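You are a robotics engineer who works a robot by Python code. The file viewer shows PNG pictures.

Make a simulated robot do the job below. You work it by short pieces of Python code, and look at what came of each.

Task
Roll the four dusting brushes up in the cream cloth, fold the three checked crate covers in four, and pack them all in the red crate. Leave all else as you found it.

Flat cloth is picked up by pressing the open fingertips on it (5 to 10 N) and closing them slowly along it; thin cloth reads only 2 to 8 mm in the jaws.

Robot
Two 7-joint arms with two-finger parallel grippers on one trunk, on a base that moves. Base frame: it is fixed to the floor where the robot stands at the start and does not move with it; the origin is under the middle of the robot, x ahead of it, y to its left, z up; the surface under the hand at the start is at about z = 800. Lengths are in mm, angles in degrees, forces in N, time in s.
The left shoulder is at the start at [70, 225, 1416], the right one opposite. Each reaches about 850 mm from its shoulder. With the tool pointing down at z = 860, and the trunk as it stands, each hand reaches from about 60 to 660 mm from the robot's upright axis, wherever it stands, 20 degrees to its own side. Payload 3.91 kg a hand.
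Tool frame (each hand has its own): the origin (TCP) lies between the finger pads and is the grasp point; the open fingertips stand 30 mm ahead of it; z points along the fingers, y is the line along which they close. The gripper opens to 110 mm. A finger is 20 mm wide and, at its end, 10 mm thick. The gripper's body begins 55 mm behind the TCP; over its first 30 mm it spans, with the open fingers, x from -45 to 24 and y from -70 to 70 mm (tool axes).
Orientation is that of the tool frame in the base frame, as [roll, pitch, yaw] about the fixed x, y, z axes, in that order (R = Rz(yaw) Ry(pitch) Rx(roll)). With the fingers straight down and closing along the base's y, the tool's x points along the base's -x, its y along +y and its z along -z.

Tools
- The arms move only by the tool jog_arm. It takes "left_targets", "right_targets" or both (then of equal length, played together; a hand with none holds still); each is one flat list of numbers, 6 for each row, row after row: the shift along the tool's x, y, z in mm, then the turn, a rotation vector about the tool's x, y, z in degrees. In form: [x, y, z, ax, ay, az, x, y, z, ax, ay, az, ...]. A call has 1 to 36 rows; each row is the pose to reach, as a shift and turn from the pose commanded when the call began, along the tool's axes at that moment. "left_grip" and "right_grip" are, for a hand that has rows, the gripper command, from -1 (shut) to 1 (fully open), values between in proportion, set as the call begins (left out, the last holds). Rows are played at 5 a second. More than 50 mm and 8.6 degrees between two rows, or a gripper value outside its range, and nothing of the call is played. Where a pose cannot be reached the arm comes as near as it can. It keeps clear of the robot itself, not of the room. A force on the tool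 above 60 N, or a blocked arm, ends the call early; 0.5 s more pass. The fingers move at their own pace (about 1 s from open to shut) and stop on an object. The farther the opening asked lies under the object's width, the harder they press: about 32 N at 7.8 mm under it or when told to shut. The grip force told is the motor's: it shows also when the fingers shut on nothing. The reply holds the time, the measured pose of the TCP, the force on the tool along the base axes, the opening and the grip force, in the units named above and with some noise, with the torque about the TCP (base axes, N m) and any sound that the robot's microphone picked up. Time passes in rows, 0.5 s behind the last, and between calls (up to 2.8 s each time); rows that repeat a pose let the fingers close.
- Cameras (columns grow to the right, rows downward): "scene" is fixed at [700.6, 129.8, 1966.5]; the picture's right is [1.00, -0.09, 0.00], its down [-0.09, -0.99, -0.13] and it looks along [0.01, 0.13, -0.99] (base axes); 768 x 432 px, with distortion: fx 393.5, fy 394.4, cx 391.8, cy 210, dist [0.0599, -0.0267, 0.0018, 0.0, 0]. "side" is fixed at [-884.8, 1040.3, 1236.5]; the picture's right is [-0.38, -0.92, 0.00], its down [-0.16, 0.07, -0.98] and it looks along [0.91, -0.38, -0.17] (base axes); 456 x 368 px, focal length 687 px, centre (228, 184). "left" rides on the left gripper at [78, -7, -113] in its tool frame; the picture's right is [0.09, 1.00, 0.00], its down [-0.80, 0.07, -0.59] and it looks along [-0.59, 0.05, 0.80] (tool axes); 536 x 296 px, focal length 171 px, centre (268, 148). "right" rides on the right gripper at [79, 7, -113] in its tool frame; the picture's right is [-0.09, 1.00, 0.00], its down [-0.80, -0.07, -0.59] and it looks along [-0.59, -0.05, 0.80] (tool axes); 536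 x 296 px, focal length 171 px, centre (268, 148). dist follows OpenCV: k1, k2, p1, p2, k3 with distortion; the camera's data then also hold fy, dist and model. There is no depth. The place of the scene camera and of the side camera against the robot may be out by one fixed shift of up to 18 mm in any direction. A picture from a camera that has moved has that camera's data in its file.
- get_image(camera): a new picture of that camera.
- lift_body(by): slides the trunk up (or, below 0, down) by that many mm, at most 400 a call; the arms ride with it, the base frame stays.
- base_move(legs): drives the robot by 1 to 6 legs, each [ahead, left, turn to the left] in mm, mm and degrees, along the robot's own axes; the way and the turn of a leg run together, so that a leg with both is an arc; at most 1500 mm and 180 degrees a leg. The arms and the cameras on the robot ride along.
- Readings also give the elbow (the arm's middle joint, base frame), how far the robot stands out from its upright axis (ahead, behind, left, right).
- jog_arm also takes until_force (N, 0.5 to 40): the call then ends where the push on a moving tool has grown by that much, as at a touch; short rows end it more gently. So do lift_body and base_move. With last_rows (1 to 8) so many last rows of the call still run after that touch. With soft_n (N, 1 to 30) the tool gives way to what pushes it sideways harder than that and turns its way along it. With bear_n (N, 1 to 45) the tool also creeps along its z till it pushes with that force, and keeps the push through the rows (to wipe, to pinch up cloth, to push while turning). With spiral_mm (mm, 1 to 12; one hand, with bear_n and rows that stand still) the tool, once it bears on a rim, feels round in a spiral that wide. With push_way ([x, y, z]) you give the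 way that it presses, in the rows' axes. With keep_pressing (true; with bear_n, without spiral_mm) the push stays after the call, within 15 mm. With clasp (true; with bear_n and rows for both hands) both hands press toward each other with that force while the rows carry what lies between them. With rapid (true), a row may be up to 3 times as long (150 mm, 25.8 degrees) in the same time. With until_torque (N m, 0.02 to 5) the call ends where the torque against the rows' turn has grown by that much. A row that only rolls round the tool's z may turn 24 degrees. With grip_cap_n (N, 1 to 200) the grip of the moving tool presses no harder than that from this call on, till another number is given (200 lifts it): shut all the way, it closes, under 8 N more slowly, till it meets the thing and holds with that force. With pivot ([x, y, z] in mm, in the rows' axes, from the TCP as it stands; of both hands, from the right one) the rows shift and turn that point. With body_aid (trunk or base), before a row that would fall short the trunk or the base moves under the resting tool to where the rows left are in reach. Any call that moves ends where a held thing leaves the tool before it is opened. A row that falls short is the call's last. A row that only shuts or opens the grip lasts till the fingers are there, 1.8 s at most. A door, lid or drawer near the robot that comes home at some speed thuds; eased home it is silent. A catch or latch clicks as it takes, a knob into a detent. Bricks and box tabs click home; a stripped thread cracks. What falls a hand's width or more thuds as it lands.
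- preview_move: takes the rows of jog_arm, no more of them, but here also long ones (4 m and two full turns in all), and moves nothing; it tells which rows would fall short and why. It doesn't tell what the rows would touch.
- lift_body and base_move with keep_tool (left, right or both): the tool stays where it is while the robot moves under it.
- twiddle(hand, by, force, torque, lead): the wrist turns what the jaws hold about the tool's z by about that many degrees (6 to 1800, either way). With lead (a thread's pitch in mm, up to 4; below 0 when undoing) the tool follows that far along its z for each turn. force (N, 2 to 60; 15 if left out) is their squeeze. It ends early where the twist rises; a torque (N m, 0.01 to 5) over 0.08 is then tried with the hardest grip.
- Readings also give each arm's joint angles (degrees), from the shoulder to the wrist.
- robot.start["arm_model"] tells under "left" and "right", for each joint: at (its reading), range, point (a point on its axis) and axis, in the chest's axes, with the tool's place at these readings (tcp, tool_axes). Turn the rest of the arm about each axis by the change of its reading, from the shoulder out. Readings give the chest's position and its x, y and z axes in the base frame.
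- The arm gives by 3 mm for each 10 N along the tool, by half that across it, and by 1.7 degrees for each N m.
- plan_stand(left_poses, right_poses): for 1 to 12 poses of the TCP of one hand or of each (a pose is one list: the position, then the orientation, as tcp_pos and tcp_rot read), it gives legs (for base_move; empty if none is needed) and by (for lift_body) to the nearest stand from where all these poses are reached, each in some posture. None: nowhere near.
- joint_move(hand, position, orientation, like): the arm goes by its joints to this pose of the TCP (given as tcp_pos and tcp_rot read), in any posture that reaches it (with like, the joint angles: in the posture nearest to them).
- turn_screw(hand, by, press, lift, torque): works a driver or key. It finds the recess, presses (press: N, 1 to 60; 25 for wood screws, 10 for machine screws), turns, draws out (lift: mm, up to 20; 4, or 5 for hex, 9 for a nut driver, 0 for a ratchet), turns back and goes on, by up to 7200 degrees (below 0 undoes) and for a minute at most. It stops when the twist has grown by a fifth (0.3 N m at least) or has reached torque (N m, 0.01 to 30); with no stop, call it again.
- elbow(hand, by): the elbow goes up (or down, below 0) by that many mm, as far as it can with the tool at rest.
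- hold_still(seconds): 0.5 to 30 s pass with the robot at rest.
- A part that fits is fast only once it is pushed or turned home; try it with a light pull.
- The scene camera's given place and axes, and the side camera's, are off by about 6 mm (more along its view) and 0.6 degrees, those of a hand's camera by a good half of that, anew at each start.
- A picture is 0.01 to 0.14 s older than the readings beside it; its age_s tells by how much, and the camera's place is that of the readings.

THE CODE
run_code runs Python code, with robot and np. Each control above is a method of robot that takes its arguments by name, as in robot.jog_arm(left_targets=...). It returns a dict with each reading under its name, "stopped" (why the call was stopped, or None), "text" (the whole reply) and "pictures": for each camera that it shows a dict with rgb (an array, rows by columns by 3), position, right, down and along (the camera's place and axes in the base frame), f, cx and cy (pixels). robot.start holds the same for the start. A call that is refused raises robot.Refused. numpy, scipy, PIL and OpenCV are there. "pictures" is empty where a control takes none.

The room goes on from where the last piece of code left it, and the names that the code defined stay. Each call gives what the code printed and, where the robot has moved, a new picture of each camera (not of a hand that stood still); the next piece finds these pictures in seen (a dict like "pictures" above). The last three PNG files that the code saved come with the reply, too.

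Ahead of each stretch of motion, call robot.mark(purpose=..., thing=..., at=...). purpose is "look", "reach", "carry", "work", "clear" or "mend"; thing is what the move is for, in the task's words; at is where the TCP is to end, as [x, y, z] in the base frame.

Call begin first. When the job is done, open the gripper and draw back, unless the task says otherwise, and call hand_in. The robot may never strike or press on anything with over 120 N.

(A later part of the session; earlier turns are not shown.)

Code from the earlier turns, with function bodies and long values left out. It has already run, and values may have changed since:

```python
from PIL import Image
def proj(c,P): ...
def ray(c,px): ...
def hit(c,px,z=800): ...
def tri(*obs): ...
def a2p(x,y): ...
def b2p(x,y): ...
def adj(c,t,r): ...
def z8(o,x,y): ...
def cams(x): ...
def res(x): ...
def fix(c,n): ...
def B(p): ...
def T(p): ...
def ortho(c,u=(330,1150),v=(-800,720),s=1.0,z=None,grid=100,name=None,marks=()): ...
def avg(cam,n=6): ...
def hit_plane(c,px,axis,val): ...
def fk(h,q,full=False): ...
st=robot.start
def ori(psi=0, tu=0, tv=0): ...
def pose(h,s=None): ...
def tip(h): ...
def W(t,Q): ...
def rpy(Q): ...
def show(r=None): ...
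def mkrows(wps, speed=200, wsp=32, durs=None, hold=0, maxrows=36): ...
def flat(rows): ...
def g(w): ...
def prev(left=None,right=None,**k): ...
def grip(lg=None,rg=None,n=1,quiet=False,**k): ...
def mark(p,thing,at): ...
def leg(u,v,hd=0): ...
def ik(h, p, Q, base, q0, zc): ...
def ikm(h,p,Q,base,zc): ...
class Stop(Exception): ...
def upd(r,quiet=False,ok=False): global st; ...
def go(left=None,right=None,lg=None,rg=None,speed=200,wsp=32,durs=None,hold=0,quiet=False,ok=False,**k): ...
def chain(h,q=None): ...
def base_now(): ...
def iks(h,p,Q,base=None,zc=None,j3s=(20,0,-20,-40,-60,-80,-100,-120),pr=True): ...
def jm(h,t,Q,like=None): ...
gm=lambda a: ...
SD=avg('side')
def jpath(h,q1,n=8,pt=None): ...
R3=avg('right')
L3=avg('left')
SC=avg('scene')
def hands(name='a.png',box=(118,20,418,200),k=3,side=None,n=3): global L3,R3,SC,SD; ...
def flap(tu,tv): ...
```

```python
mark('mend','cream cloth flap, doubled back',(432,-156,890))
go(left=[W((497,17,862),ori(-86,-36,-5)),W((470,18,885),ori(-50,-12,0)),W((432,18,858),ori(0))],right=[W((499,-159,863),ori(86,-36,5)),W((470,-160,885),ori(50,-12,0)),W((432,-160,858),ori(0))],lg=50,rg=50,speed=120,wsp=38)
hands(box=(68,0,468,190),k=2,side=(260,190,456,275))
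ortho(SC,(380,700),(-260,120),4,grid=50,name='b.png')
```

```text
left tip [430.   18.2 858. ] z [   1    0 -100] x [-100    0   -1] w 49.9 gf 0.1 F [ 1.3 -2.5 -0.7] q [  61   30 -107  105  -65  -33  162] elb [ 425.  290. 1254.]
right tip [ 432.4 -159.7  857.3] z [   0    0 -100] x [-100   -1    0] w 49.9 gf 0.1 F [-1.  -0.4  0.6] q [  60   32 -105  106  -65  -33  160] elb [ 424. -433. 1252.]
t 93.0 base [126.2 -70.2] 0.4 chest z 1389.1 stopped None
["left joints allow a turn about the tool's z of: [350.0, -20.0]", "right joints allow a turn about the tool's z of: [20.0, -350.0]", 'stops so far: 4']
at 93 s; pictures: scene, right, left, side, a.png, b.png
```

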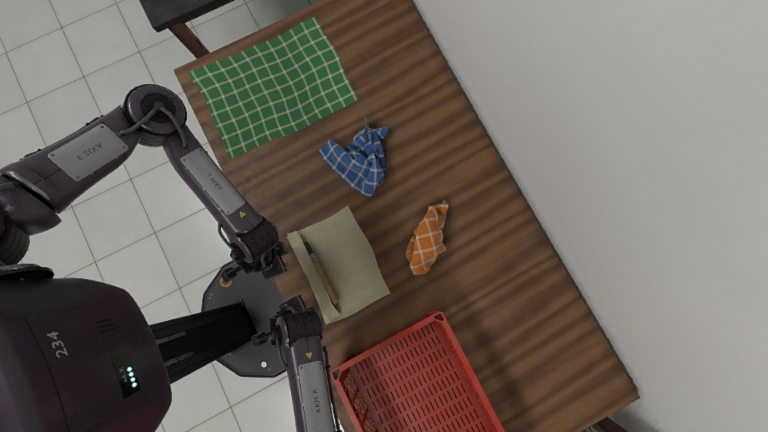

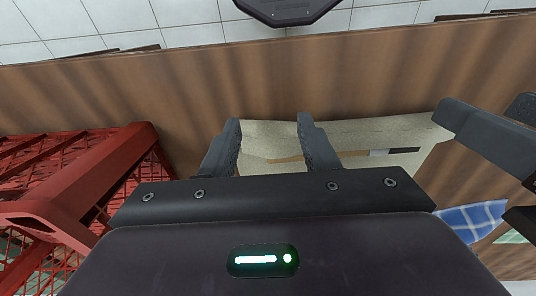

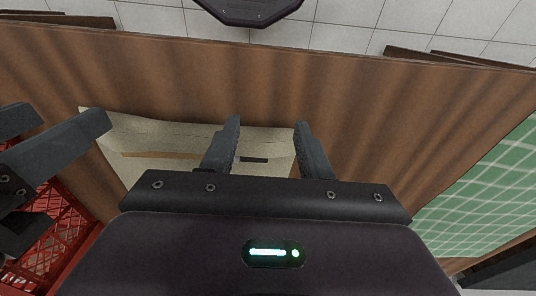

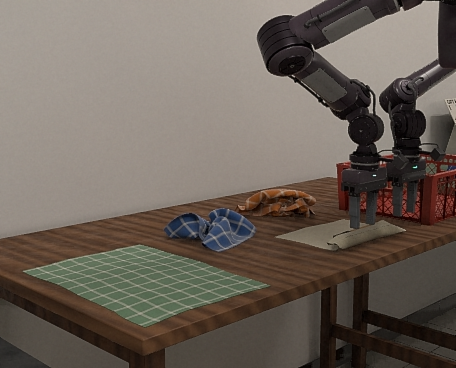

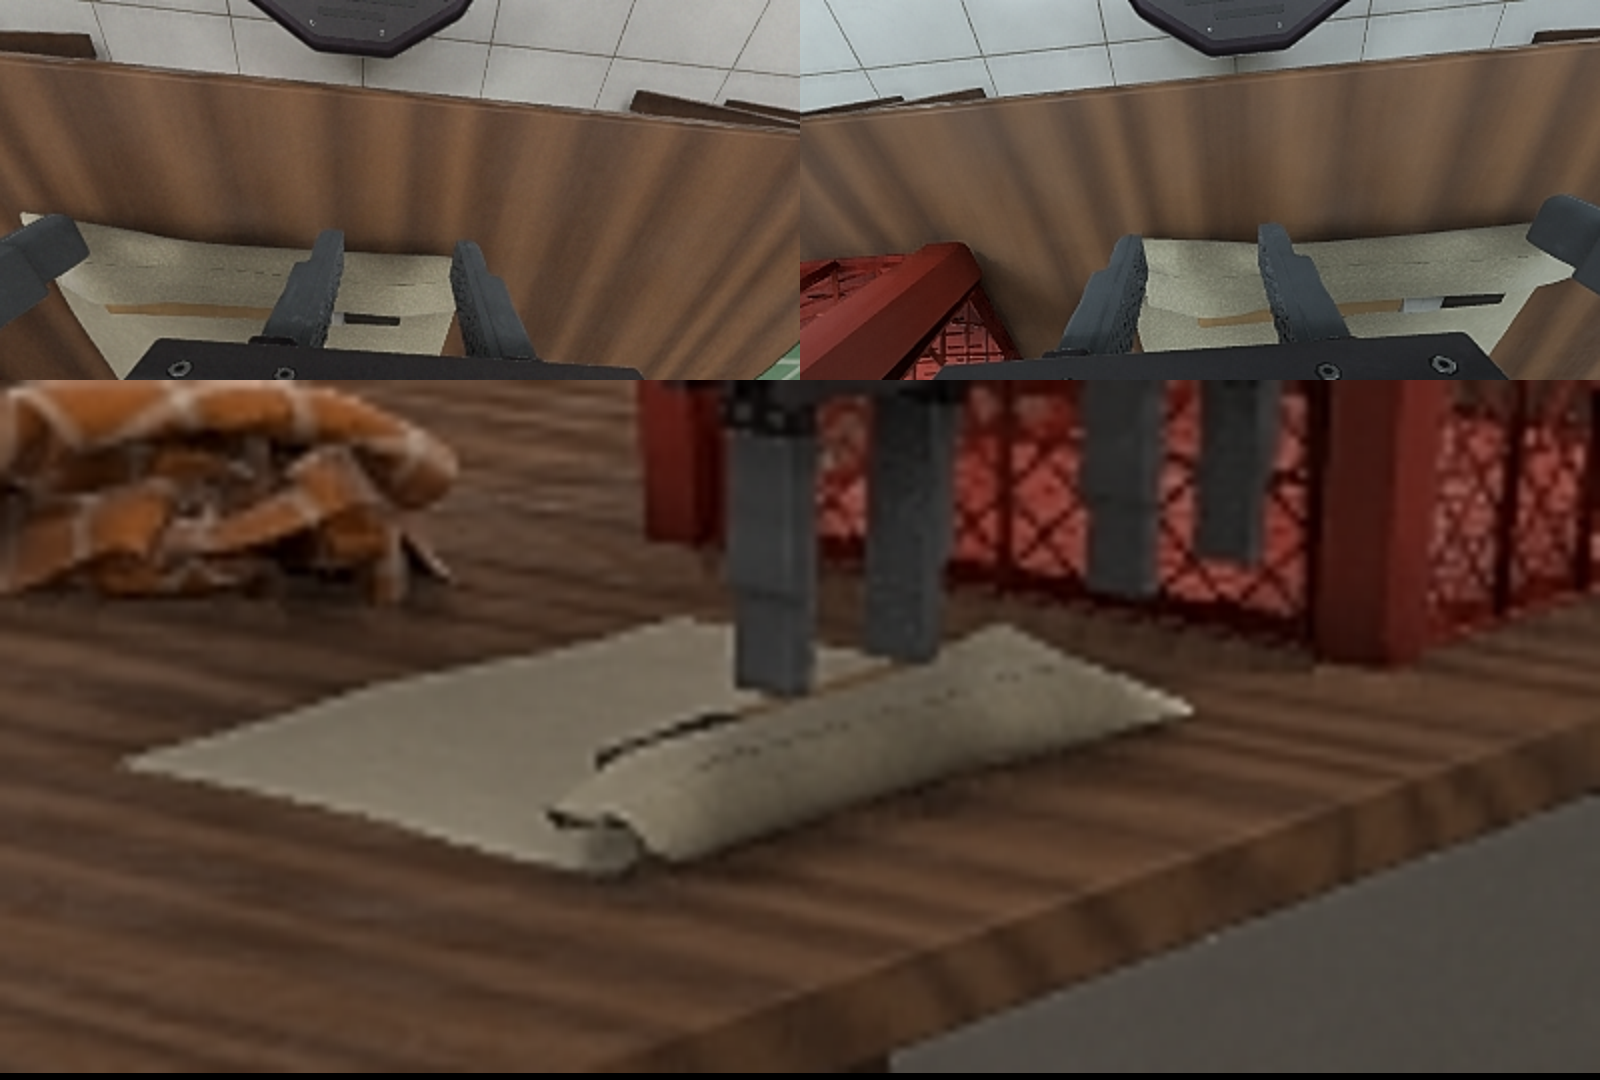

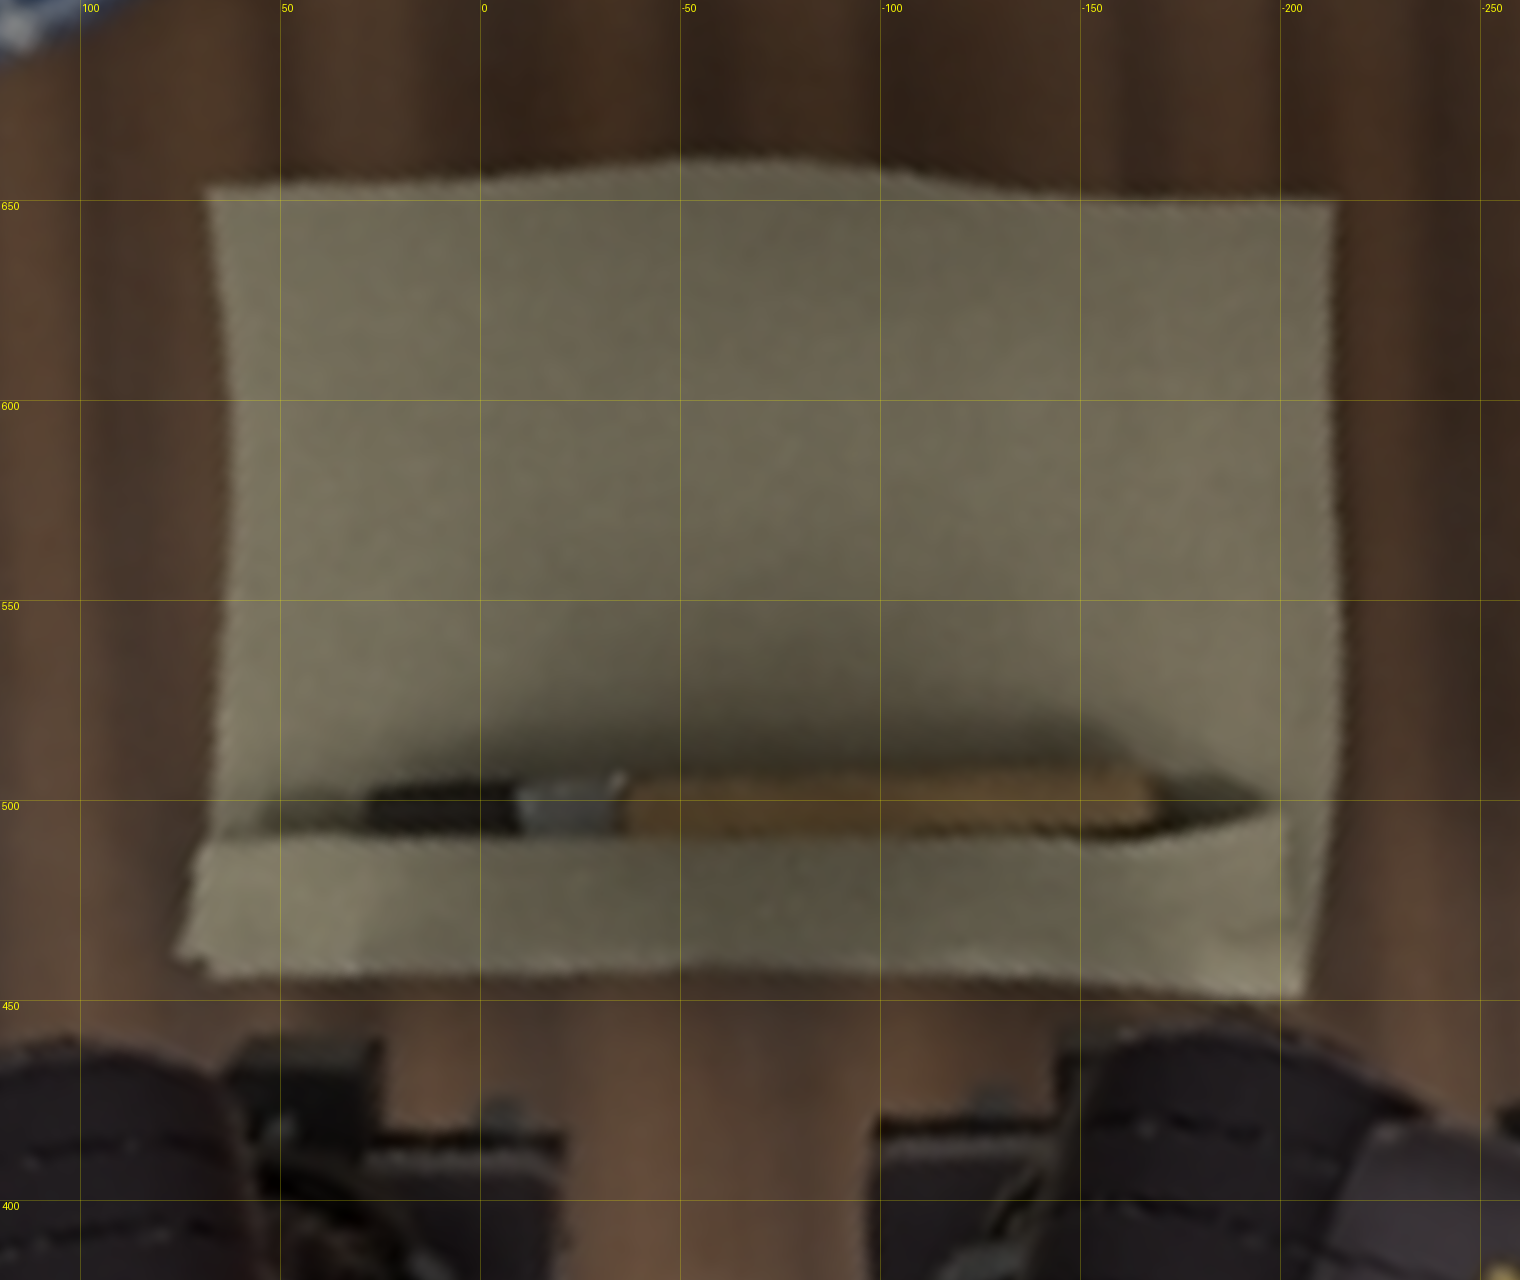

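```python
mark('mend','corners of the cream cloth flap',(444,-185,855))
go(left=[W((442,47,826),ori(0))],right=[W((440,-185,826),ori(0))],lg=30,rg=30,speed=70)
hands(box=(168,60,368,190),k=4,side=(300,200,420,265))
I=Image.new('RGB',(1600,1000))
I.paste(ortho(L3,(420,540),(-100,100),8,z=803,grid=20).resize((800,480)),(0,0));I.paste(ortho(R3,(420,540),(-240,-40),8,z=803,grid=20).resize((800,480)),(800,0))
I.paste(ortho(L3,(420,540),(-100,100),8,z=826,grid=20).resize((800,480)),(0,500));I.paste(ortho(R3,(420,540),(-240,-40),8,z=826,grid=20).resize((800,480)),(800,500));I.save('b.png')
```

```text
left tip [444.6  46.4 825.8] z [   0    0 -100] x [-100    0    0] w 30.1 gf 0.1 F [ 1.2 -0.5 -1.8] q [  60   33 -110  100  -58  -30  152] elb [ 416.  305. 1253.]
right tip [ 439.4 -185.4  826.5] z [   0    0 -100] x [-100    1    0] w 29.9 gf 0.0 F [-0.8  1.2  0.9] q [  59   34 -108  102  -58  -32  153] elb [ 414. -447. 1250.]
t 95.1 base [126.2 -70.2] 0.4 chest z 1388.8 stopped None
["left joints allow a turn about the tool's z of: [340.0, -30.0]", "right joints allow a turn about the tool's z of: [30.0, -340.0]", 'stops so far: 4']
at 95 s; pictures: scene, right, left, side, a.png, b.png
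```

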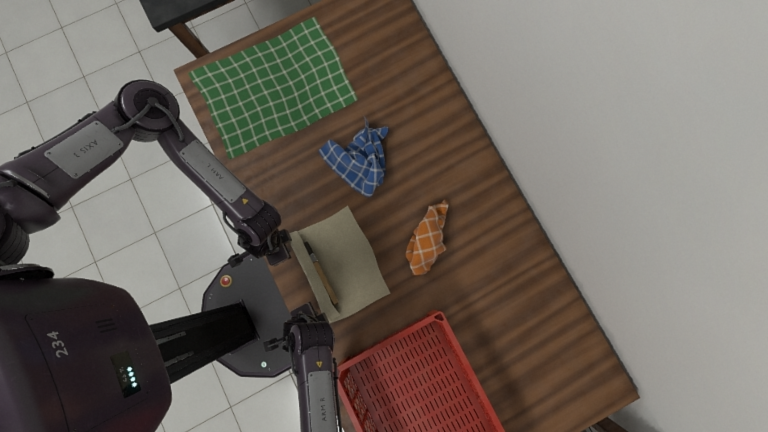

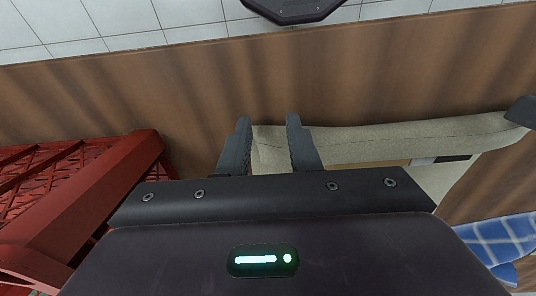

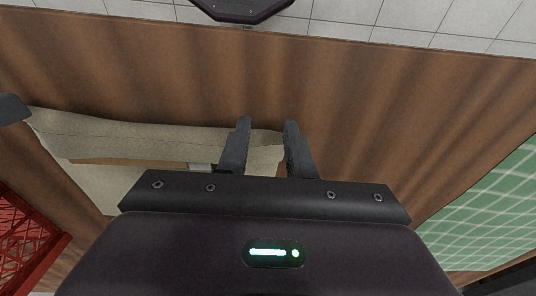

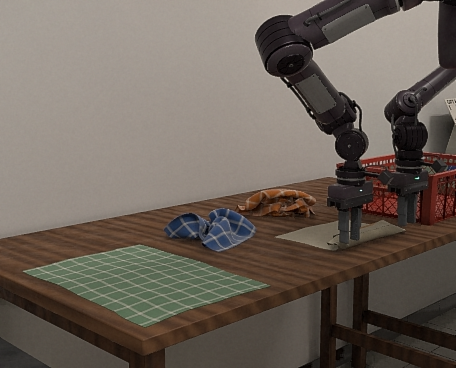

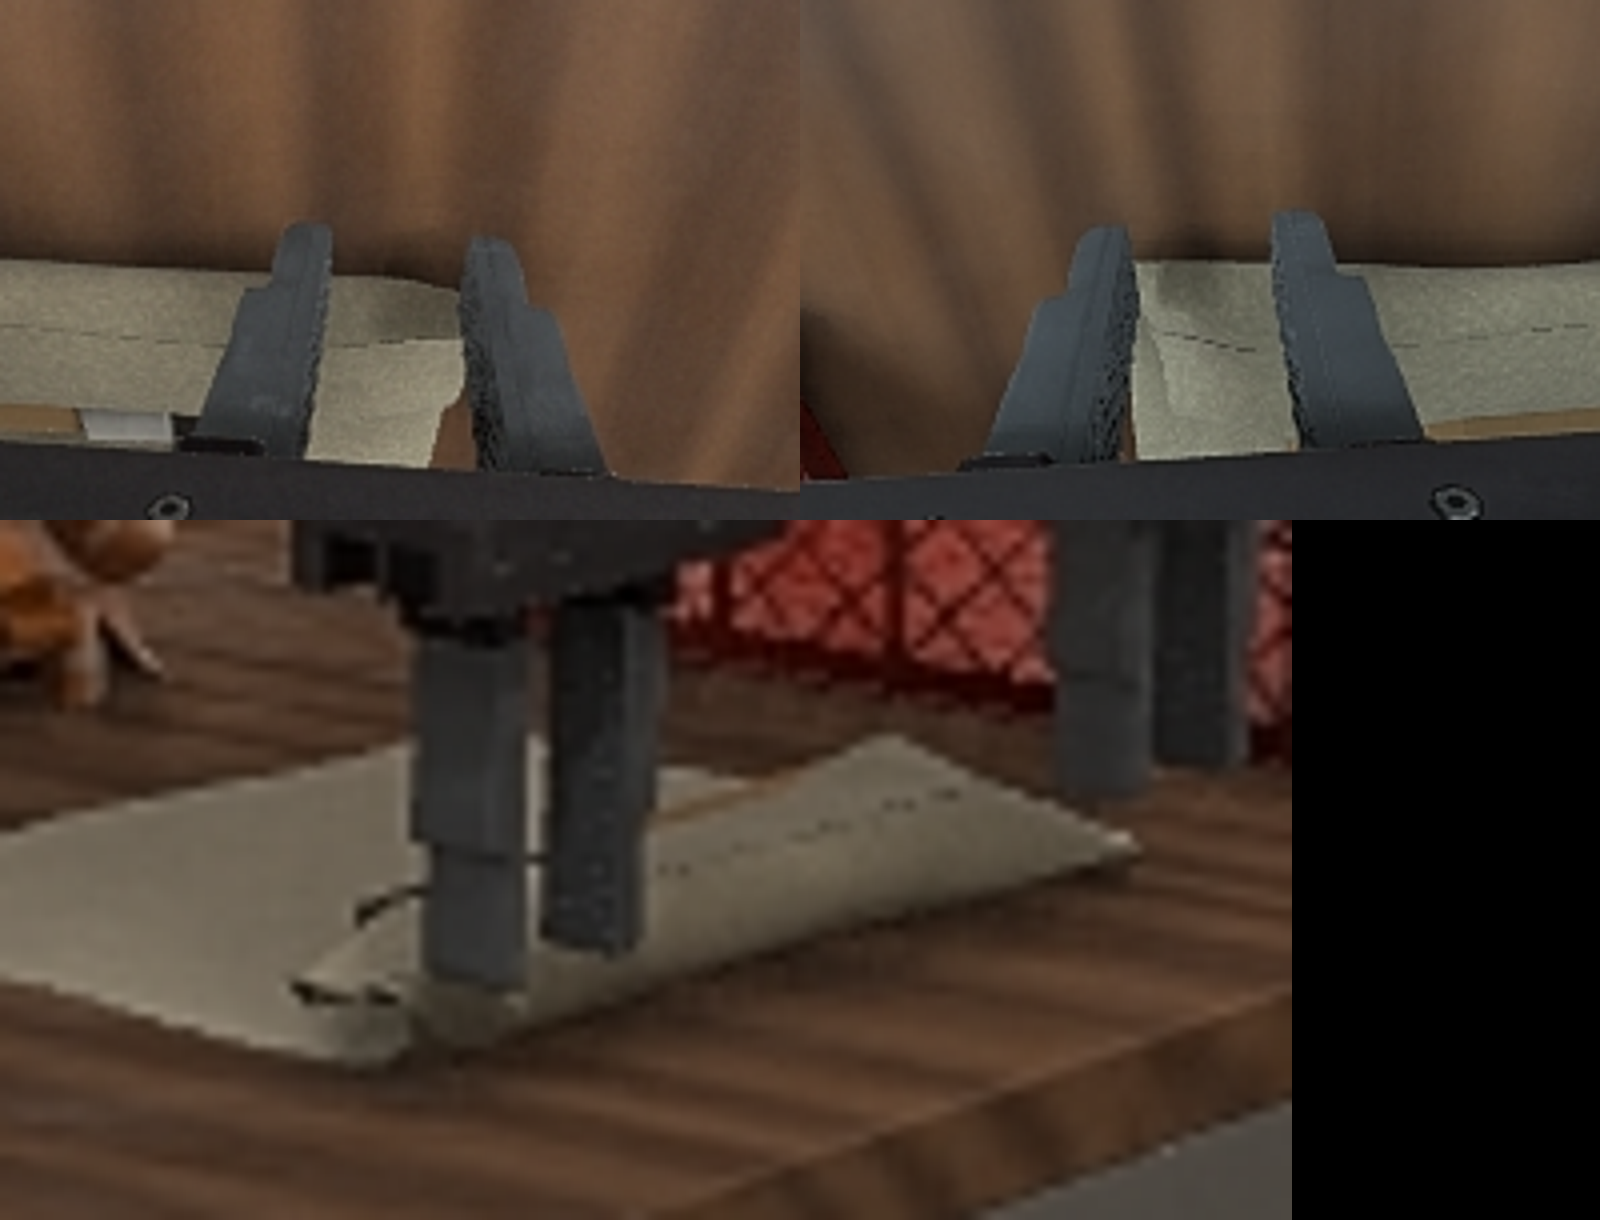

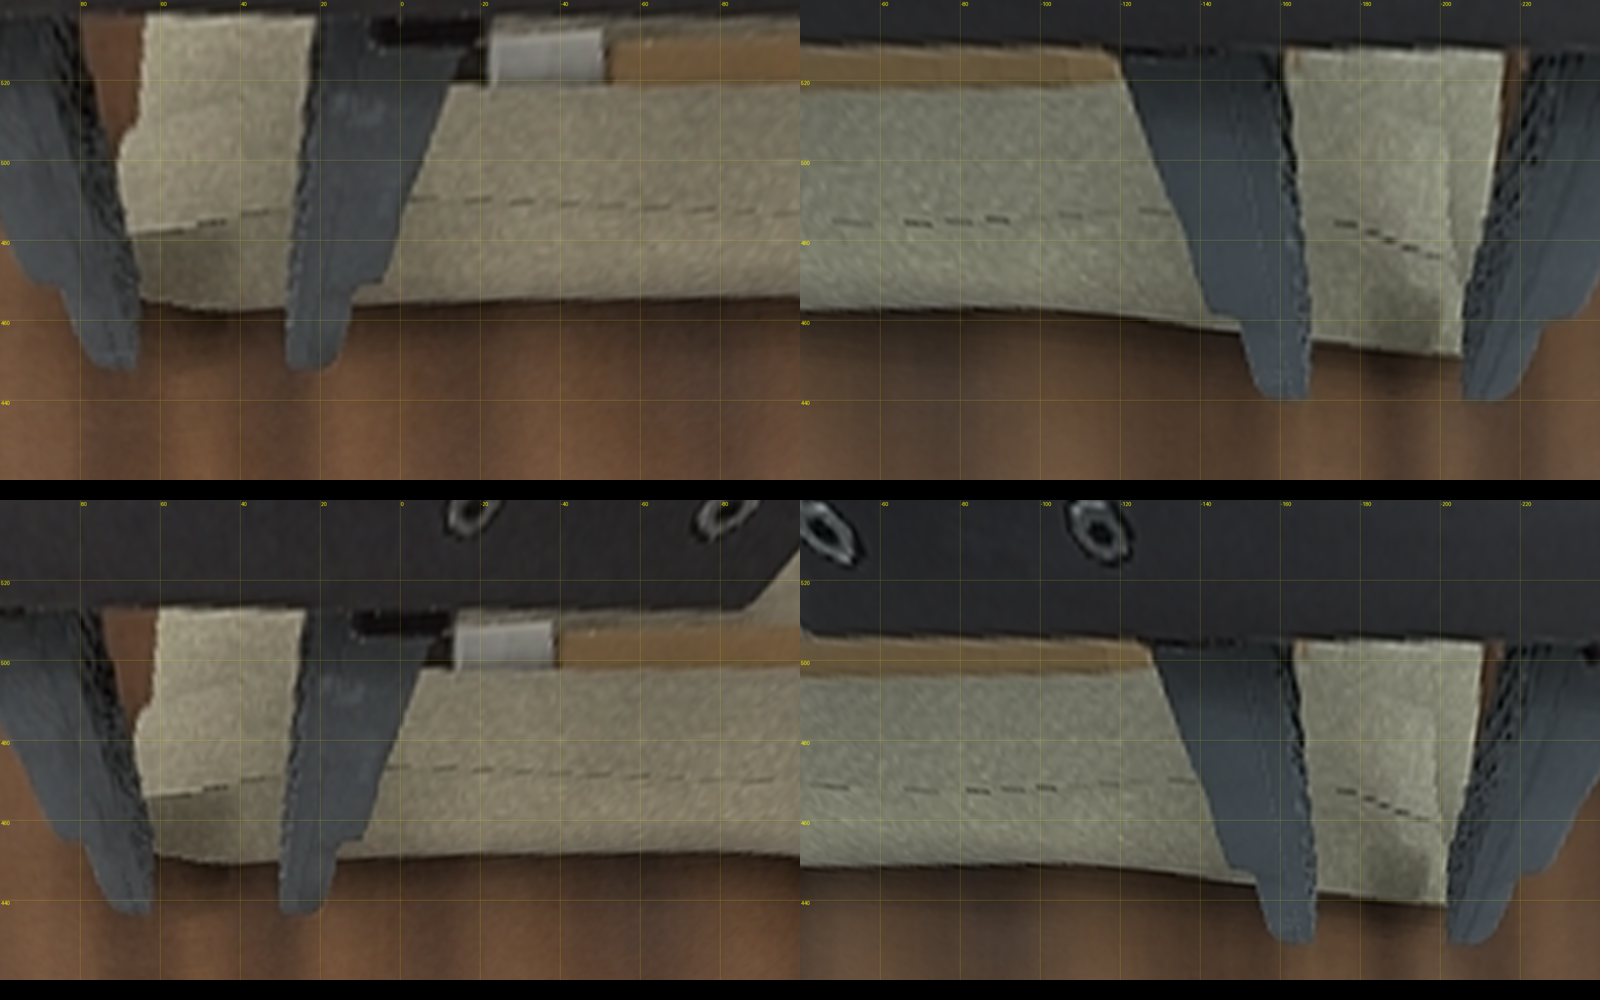

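```python
mark('mend','stroke the cream cloth flap over the brushes',(524,-158,858))
def both(pts,vl,vr,psl=0,psr=0):
    return [W((p[0],vl,p[1]),ori(psl,*p[2:])) for p in pts],[W((p[0],vr,p[1]),ori(psr,*p[2:])) for p in pts]
go(*both([(442,809)],17,-159),lg=56,rg=56,speed=60,quiet=True)
go(*both([(461,810),(464,828),(476,830)],17,-159),speed=35)
hands(box=(118,60,418,190),k=3,side=(300,200,420,265))
```

```text
left tip [476.4  16.8 829.3] z [   0   -1 -100] x [-100    0    0] w 56.1 gf 0.1 F [ 2.1 -1.9  0. ] q [  61   27 -107   94  -60  -28  153] elb [ 431.  276. 1251.]
right tip [ 475.7 -159.   830.5] z [   1    0 -100] x [-100    0   -1] w 56.1 gf 0.0 F [-2.2 -0.4  0.6] q [  60   29 -106   95  -61  -29  152] elb [ 429. -420. 1249.]
t 98.6 base [126.2 -70.2] 0.4 chest z 1389.1 stopped None
["left joints allow a turn about the tool's z of: [350.0, -220.0]", "right joints allow a turn about the tool's z of: [220.0, -350.0]", 'stops so far: 4']
at 99 s; pictures: scene, right, left, side, a.png
```

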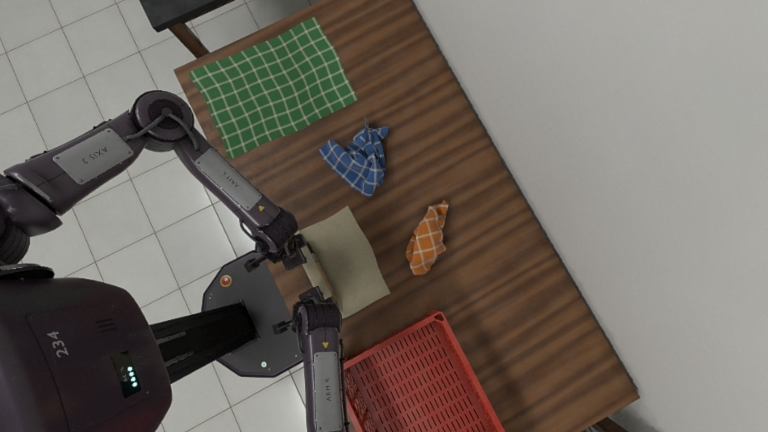

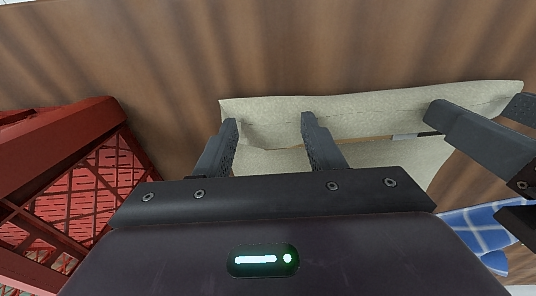

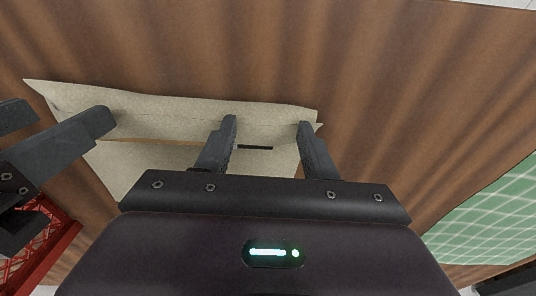

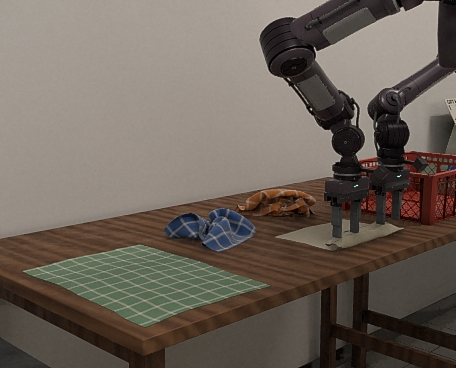

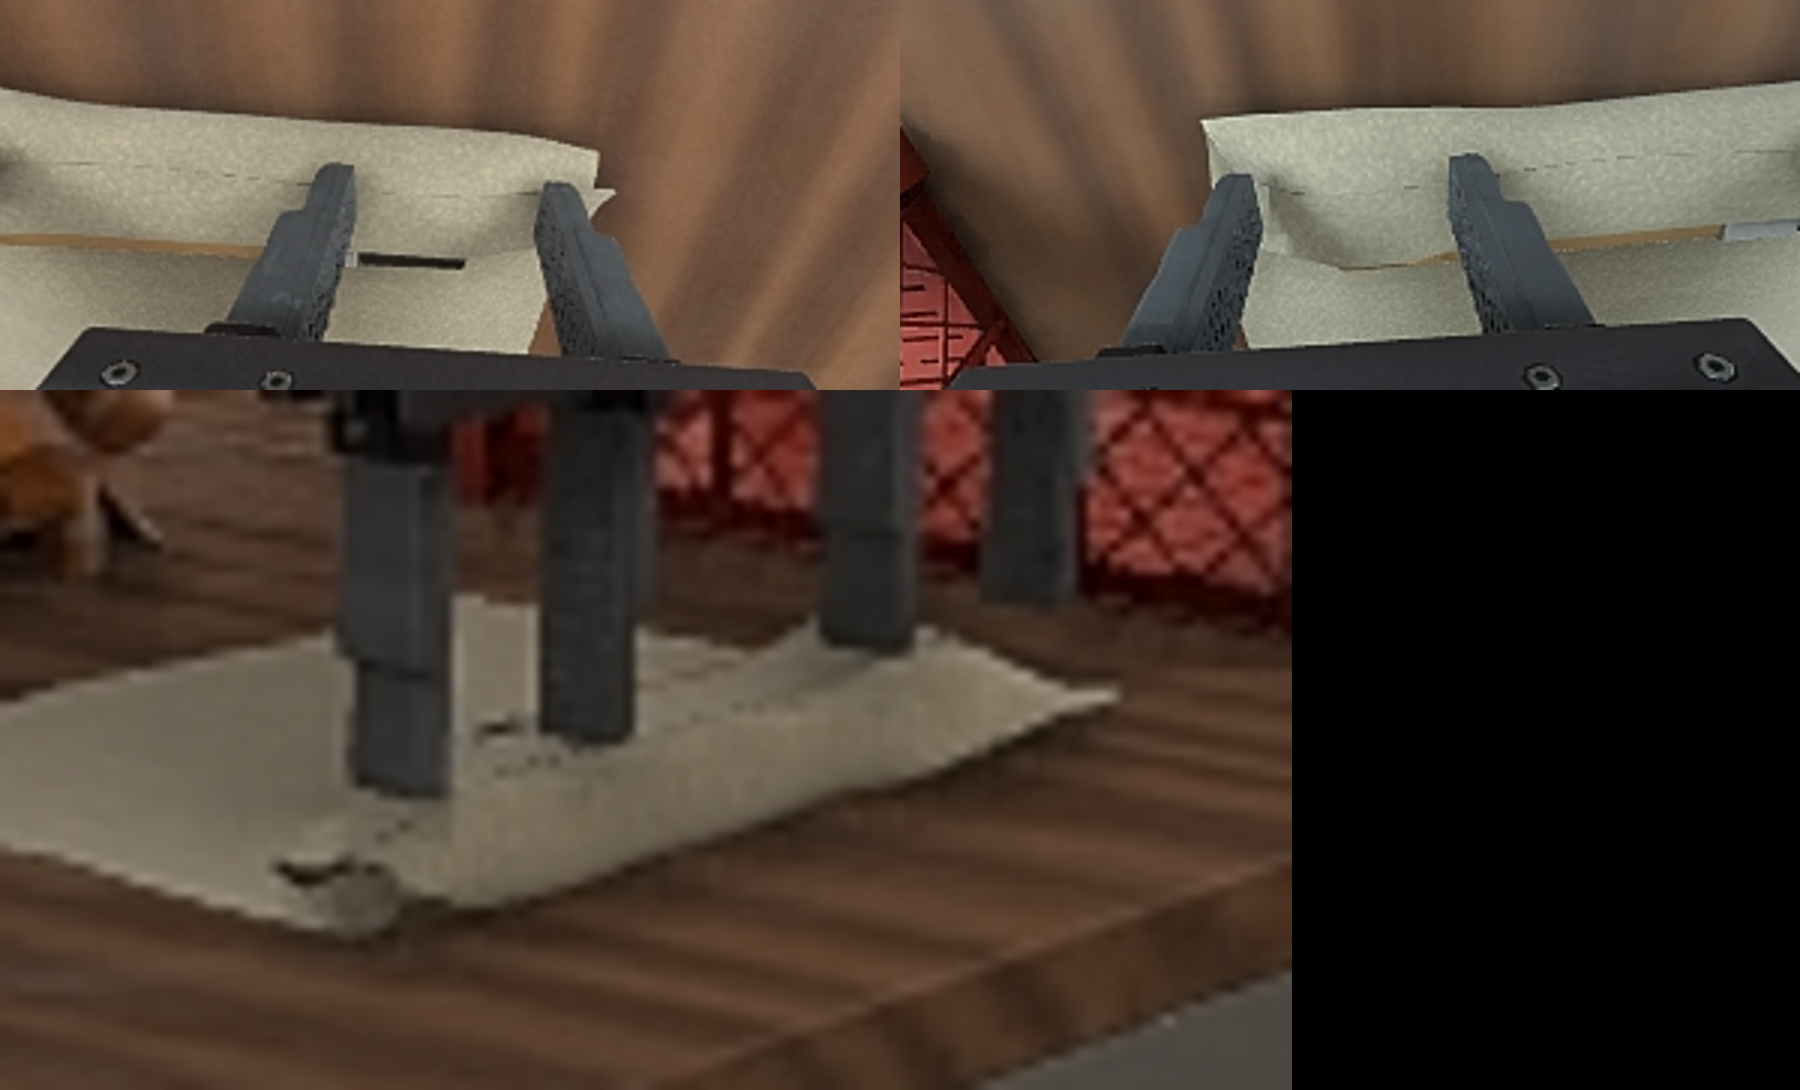

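```python
go(left=[W((488,17,829.3),ori(0))],right=[W((488,-159,828.9),ori(0))],speed=25)
hands(box=(118,60,418,190),k=3,side=(300,200,420,265))
```

```text
left tip [487.4  17.1 829.8] z [   0    0 -100] x [-100    0    0] w 56.1 gf 0.0 F [ 0.8 -2.1 -0.7] q [  62   26 -106   92  -61  -26  152] elb [ 434.  272. 1252.]
right tip [ 488.2 -159.1  828.7] z [   0   -1 -100] x [-100    0    0] w 56.1 gf 0.0 F [-1.7 -0.4 -0.4] q [  60   28 -105   92  -61  -27  151] elb [ 433. -414. 1249.]
t 99.9 base [126.2 -70.2] 0.4 chest z 1389.1 stopped None
["left joints allow a turn about the tool's z of: [350.0, -220.0]", "right joints allow a turn about the tool's z of: [220.0, -350.0]", 'stops so far: 4']
at 100 s; pictures: scene, right, left, side, a.png
```

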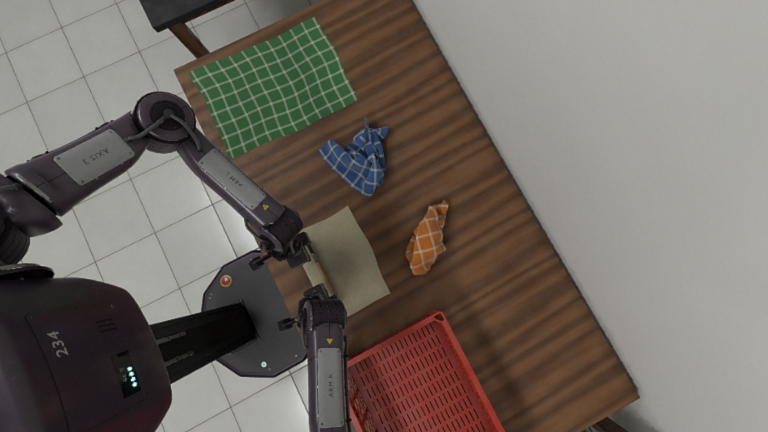

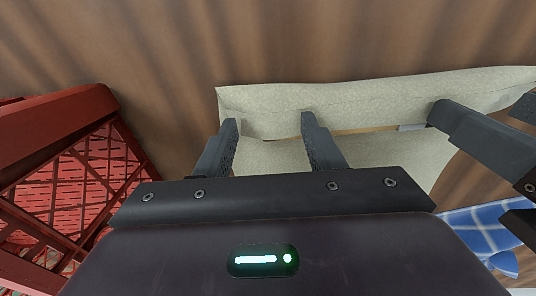

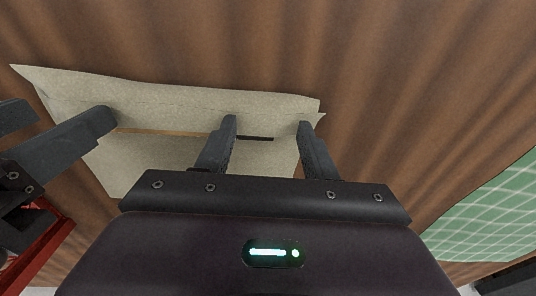

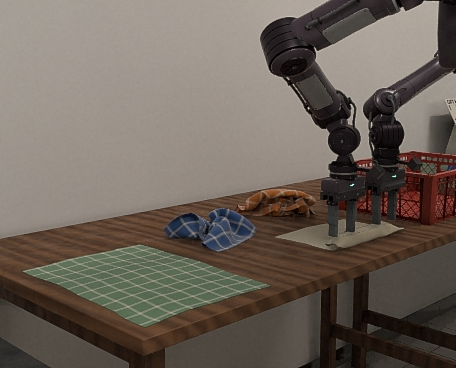

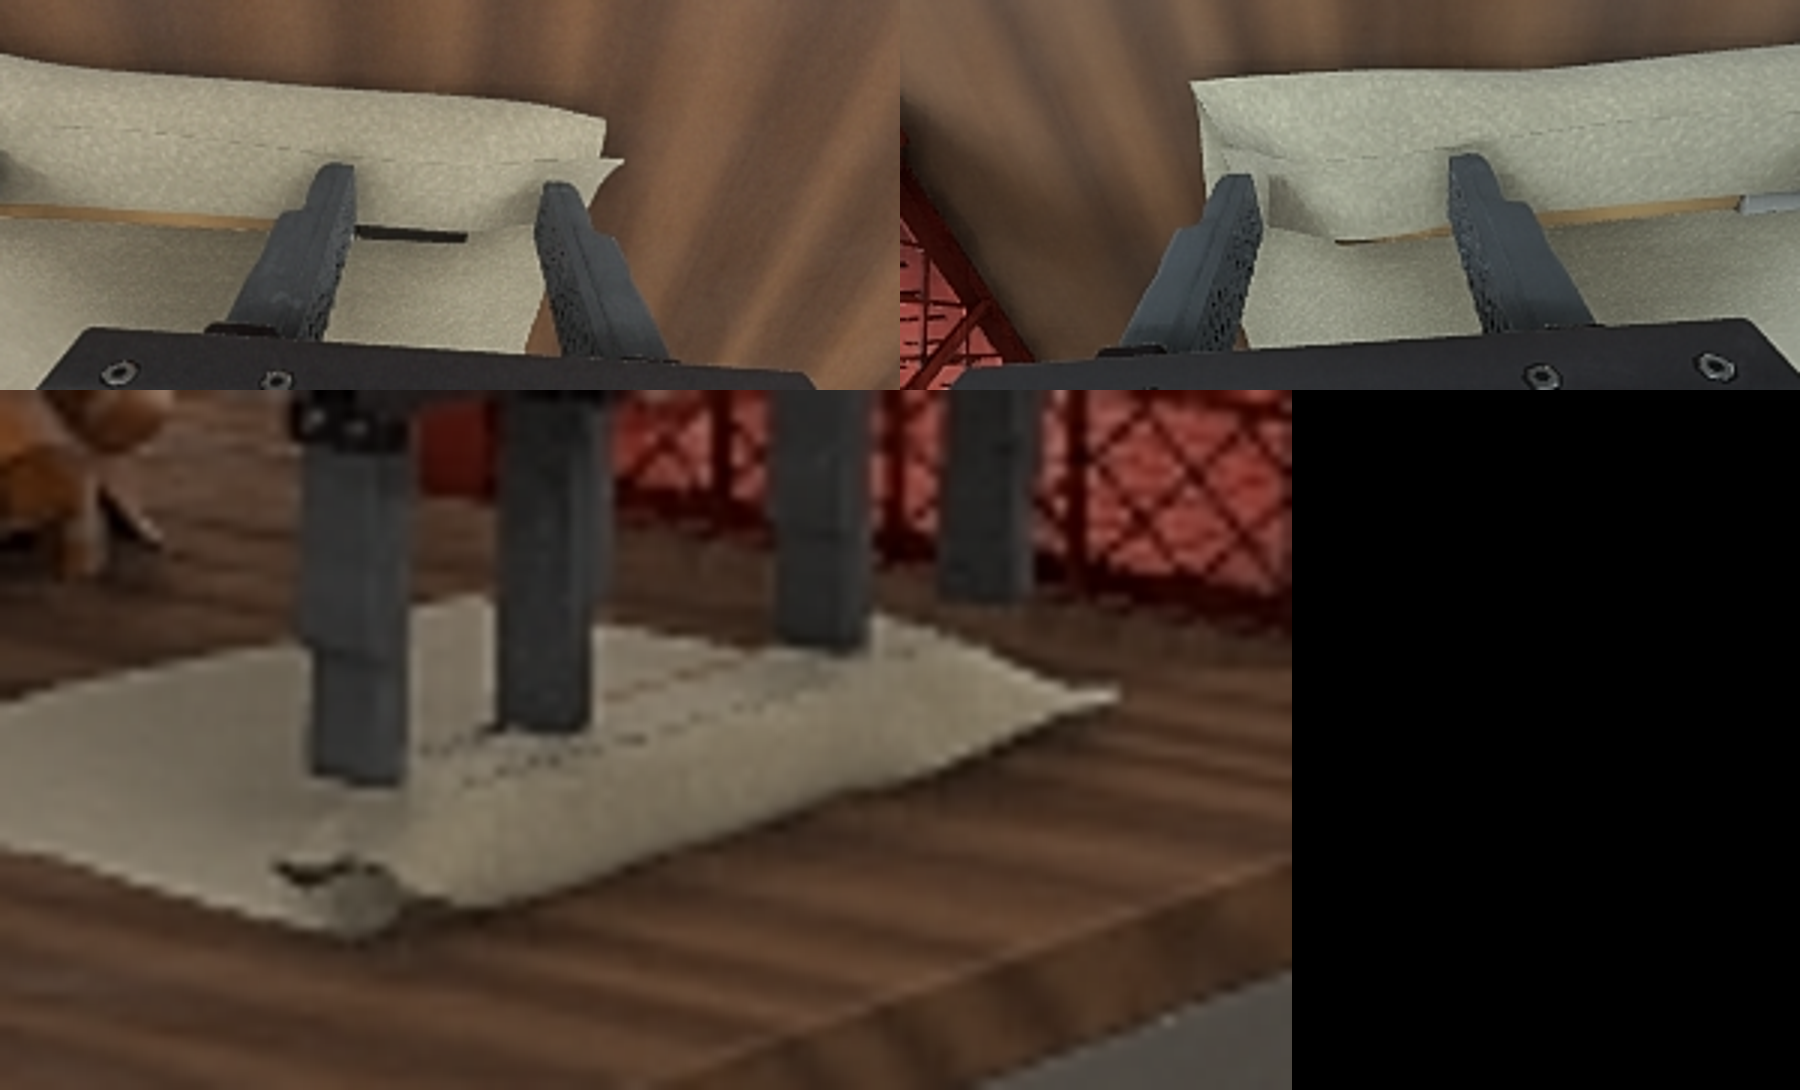

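```python
hands(n=8)
def crop(c,box,k,name=None,gamma=1):
    a=c['rgb'] if gamma==1 else (255*(c['rgb']/255.)**gamma).astype('u1')
    I=Image.fromarray(a).crop(box).resize((int((box[2]-box[0])*k),int((box[3]-box[1])*k)),Image.BICUBIC)
    if name:I.save(name)
    return I
def cp(box,k,x,y): return (box[0]+(x+.5)/k-.5,box[1]+(y+.5)/k-.5)
crop(L3,(0,40,350,170),5,'a.png');crop(R3,(186,40,536,170),5,'b.png');crop(SD,(310,210,410,260),16,'c.png',.8)
```

```text
at 100 s; pictures: a.png, b.png, c.png
```

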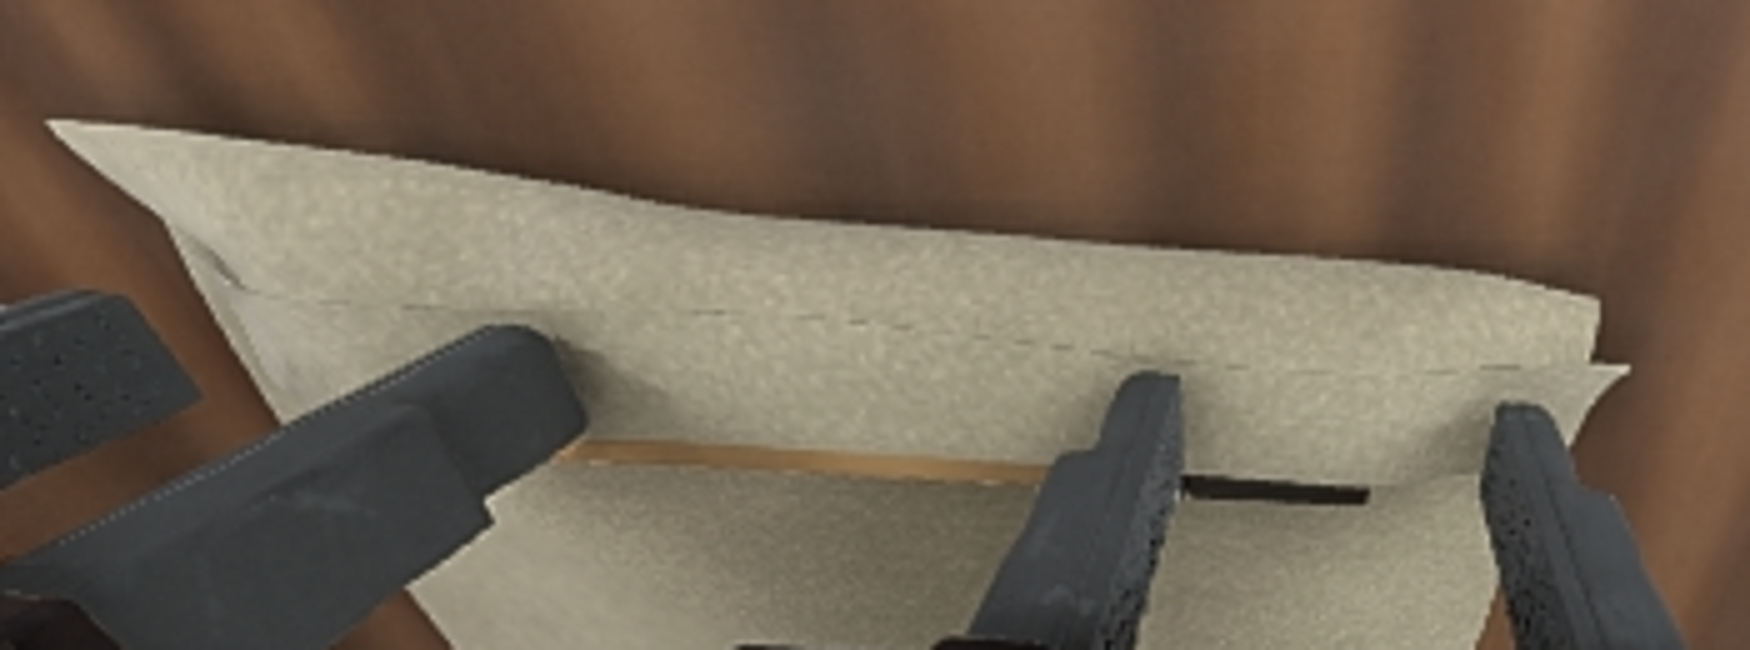

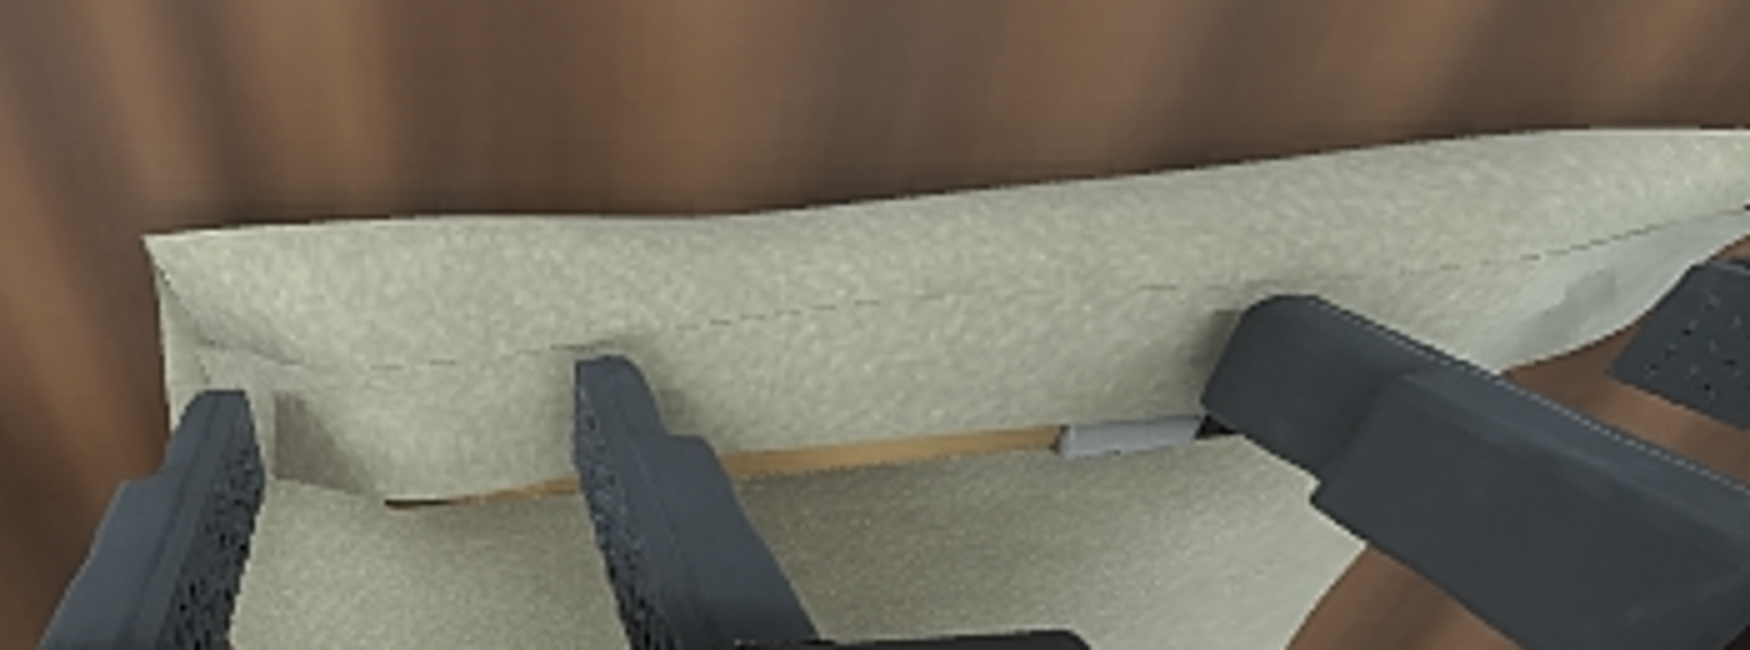

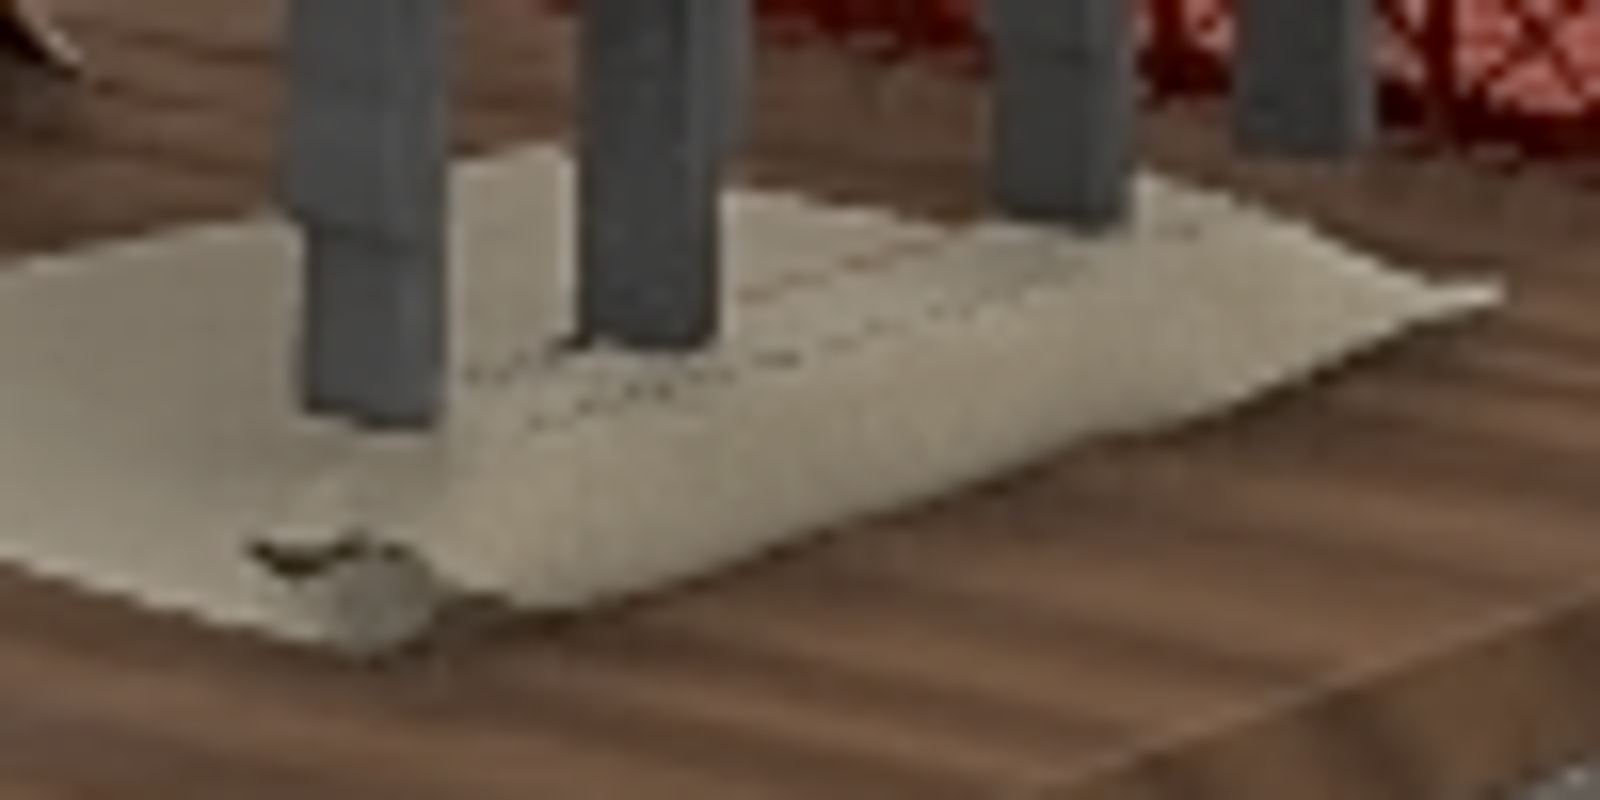

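```python
mark('reach','far corners of the cream cloth',(641,-188,832))
go(left=[W((520,22,845),ori(0)),W((630,41,840),ori(0)),W((643,43,816),ori(0))],right=[W((520,-165,845),ori(0)),W((628,-186,840),ori(0)),W((640,-188,816),ori(0))],lg=40,rg=40,speed=150)
def handortho(name='b.png',z=802,r=60,k=6):
    I=Image.new('RGB',(int(4*r*k),int(2*r*k)))
    for i,(h,c) in enumerate((('left',L3),('right',R3))):
        t=tip(h);Q=pose(h)[1];w=st[h+'_grip_width']/2
        ms=[t+Q[:,1]*s*a+Q[:,0]*b for s in (-1,1) for a in (w,w+10) for b in (-10,10)]
        I.paste(ortho(c,(t[0]-r,t[0]+r),(t[1]-r,t[1]+r),k,z=z,grid=20,marks=ms),(int(i*2*r*k),0))
    I.save(name)
hands();handortho()
```

```text
left tip [643.3  43.4 816.1] z [   0    0 -100] x [-100    0    0] w 40.0 gf 0.0 F [ 1.4 -0.2 -1.4] q [  65   14 -105   54  -59   -8  131] elb [ 460.  208. 1261.]
right tip [ 640.  -187.9  815.7] z [   0    1 -100] x [-100    0    0] w 40.0 gf 0.0 F [-1.3 -0.5  0.9] q [  65   17 -104   56  -59   -9  131] elb [ 459. -360. 1260.]
t 102.0 base [126.2 -70.2] 0.4 chest z 1388.9 stopped None
["left joints allow a turn about the tool's z of: [330.0, -180.0]", "right joints allow a turn about the tool's z of: [180.0, -330.0]", 'stops so far: 4']
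at 102 s; pictures: scene, right, left, side, a.png, b.png
```

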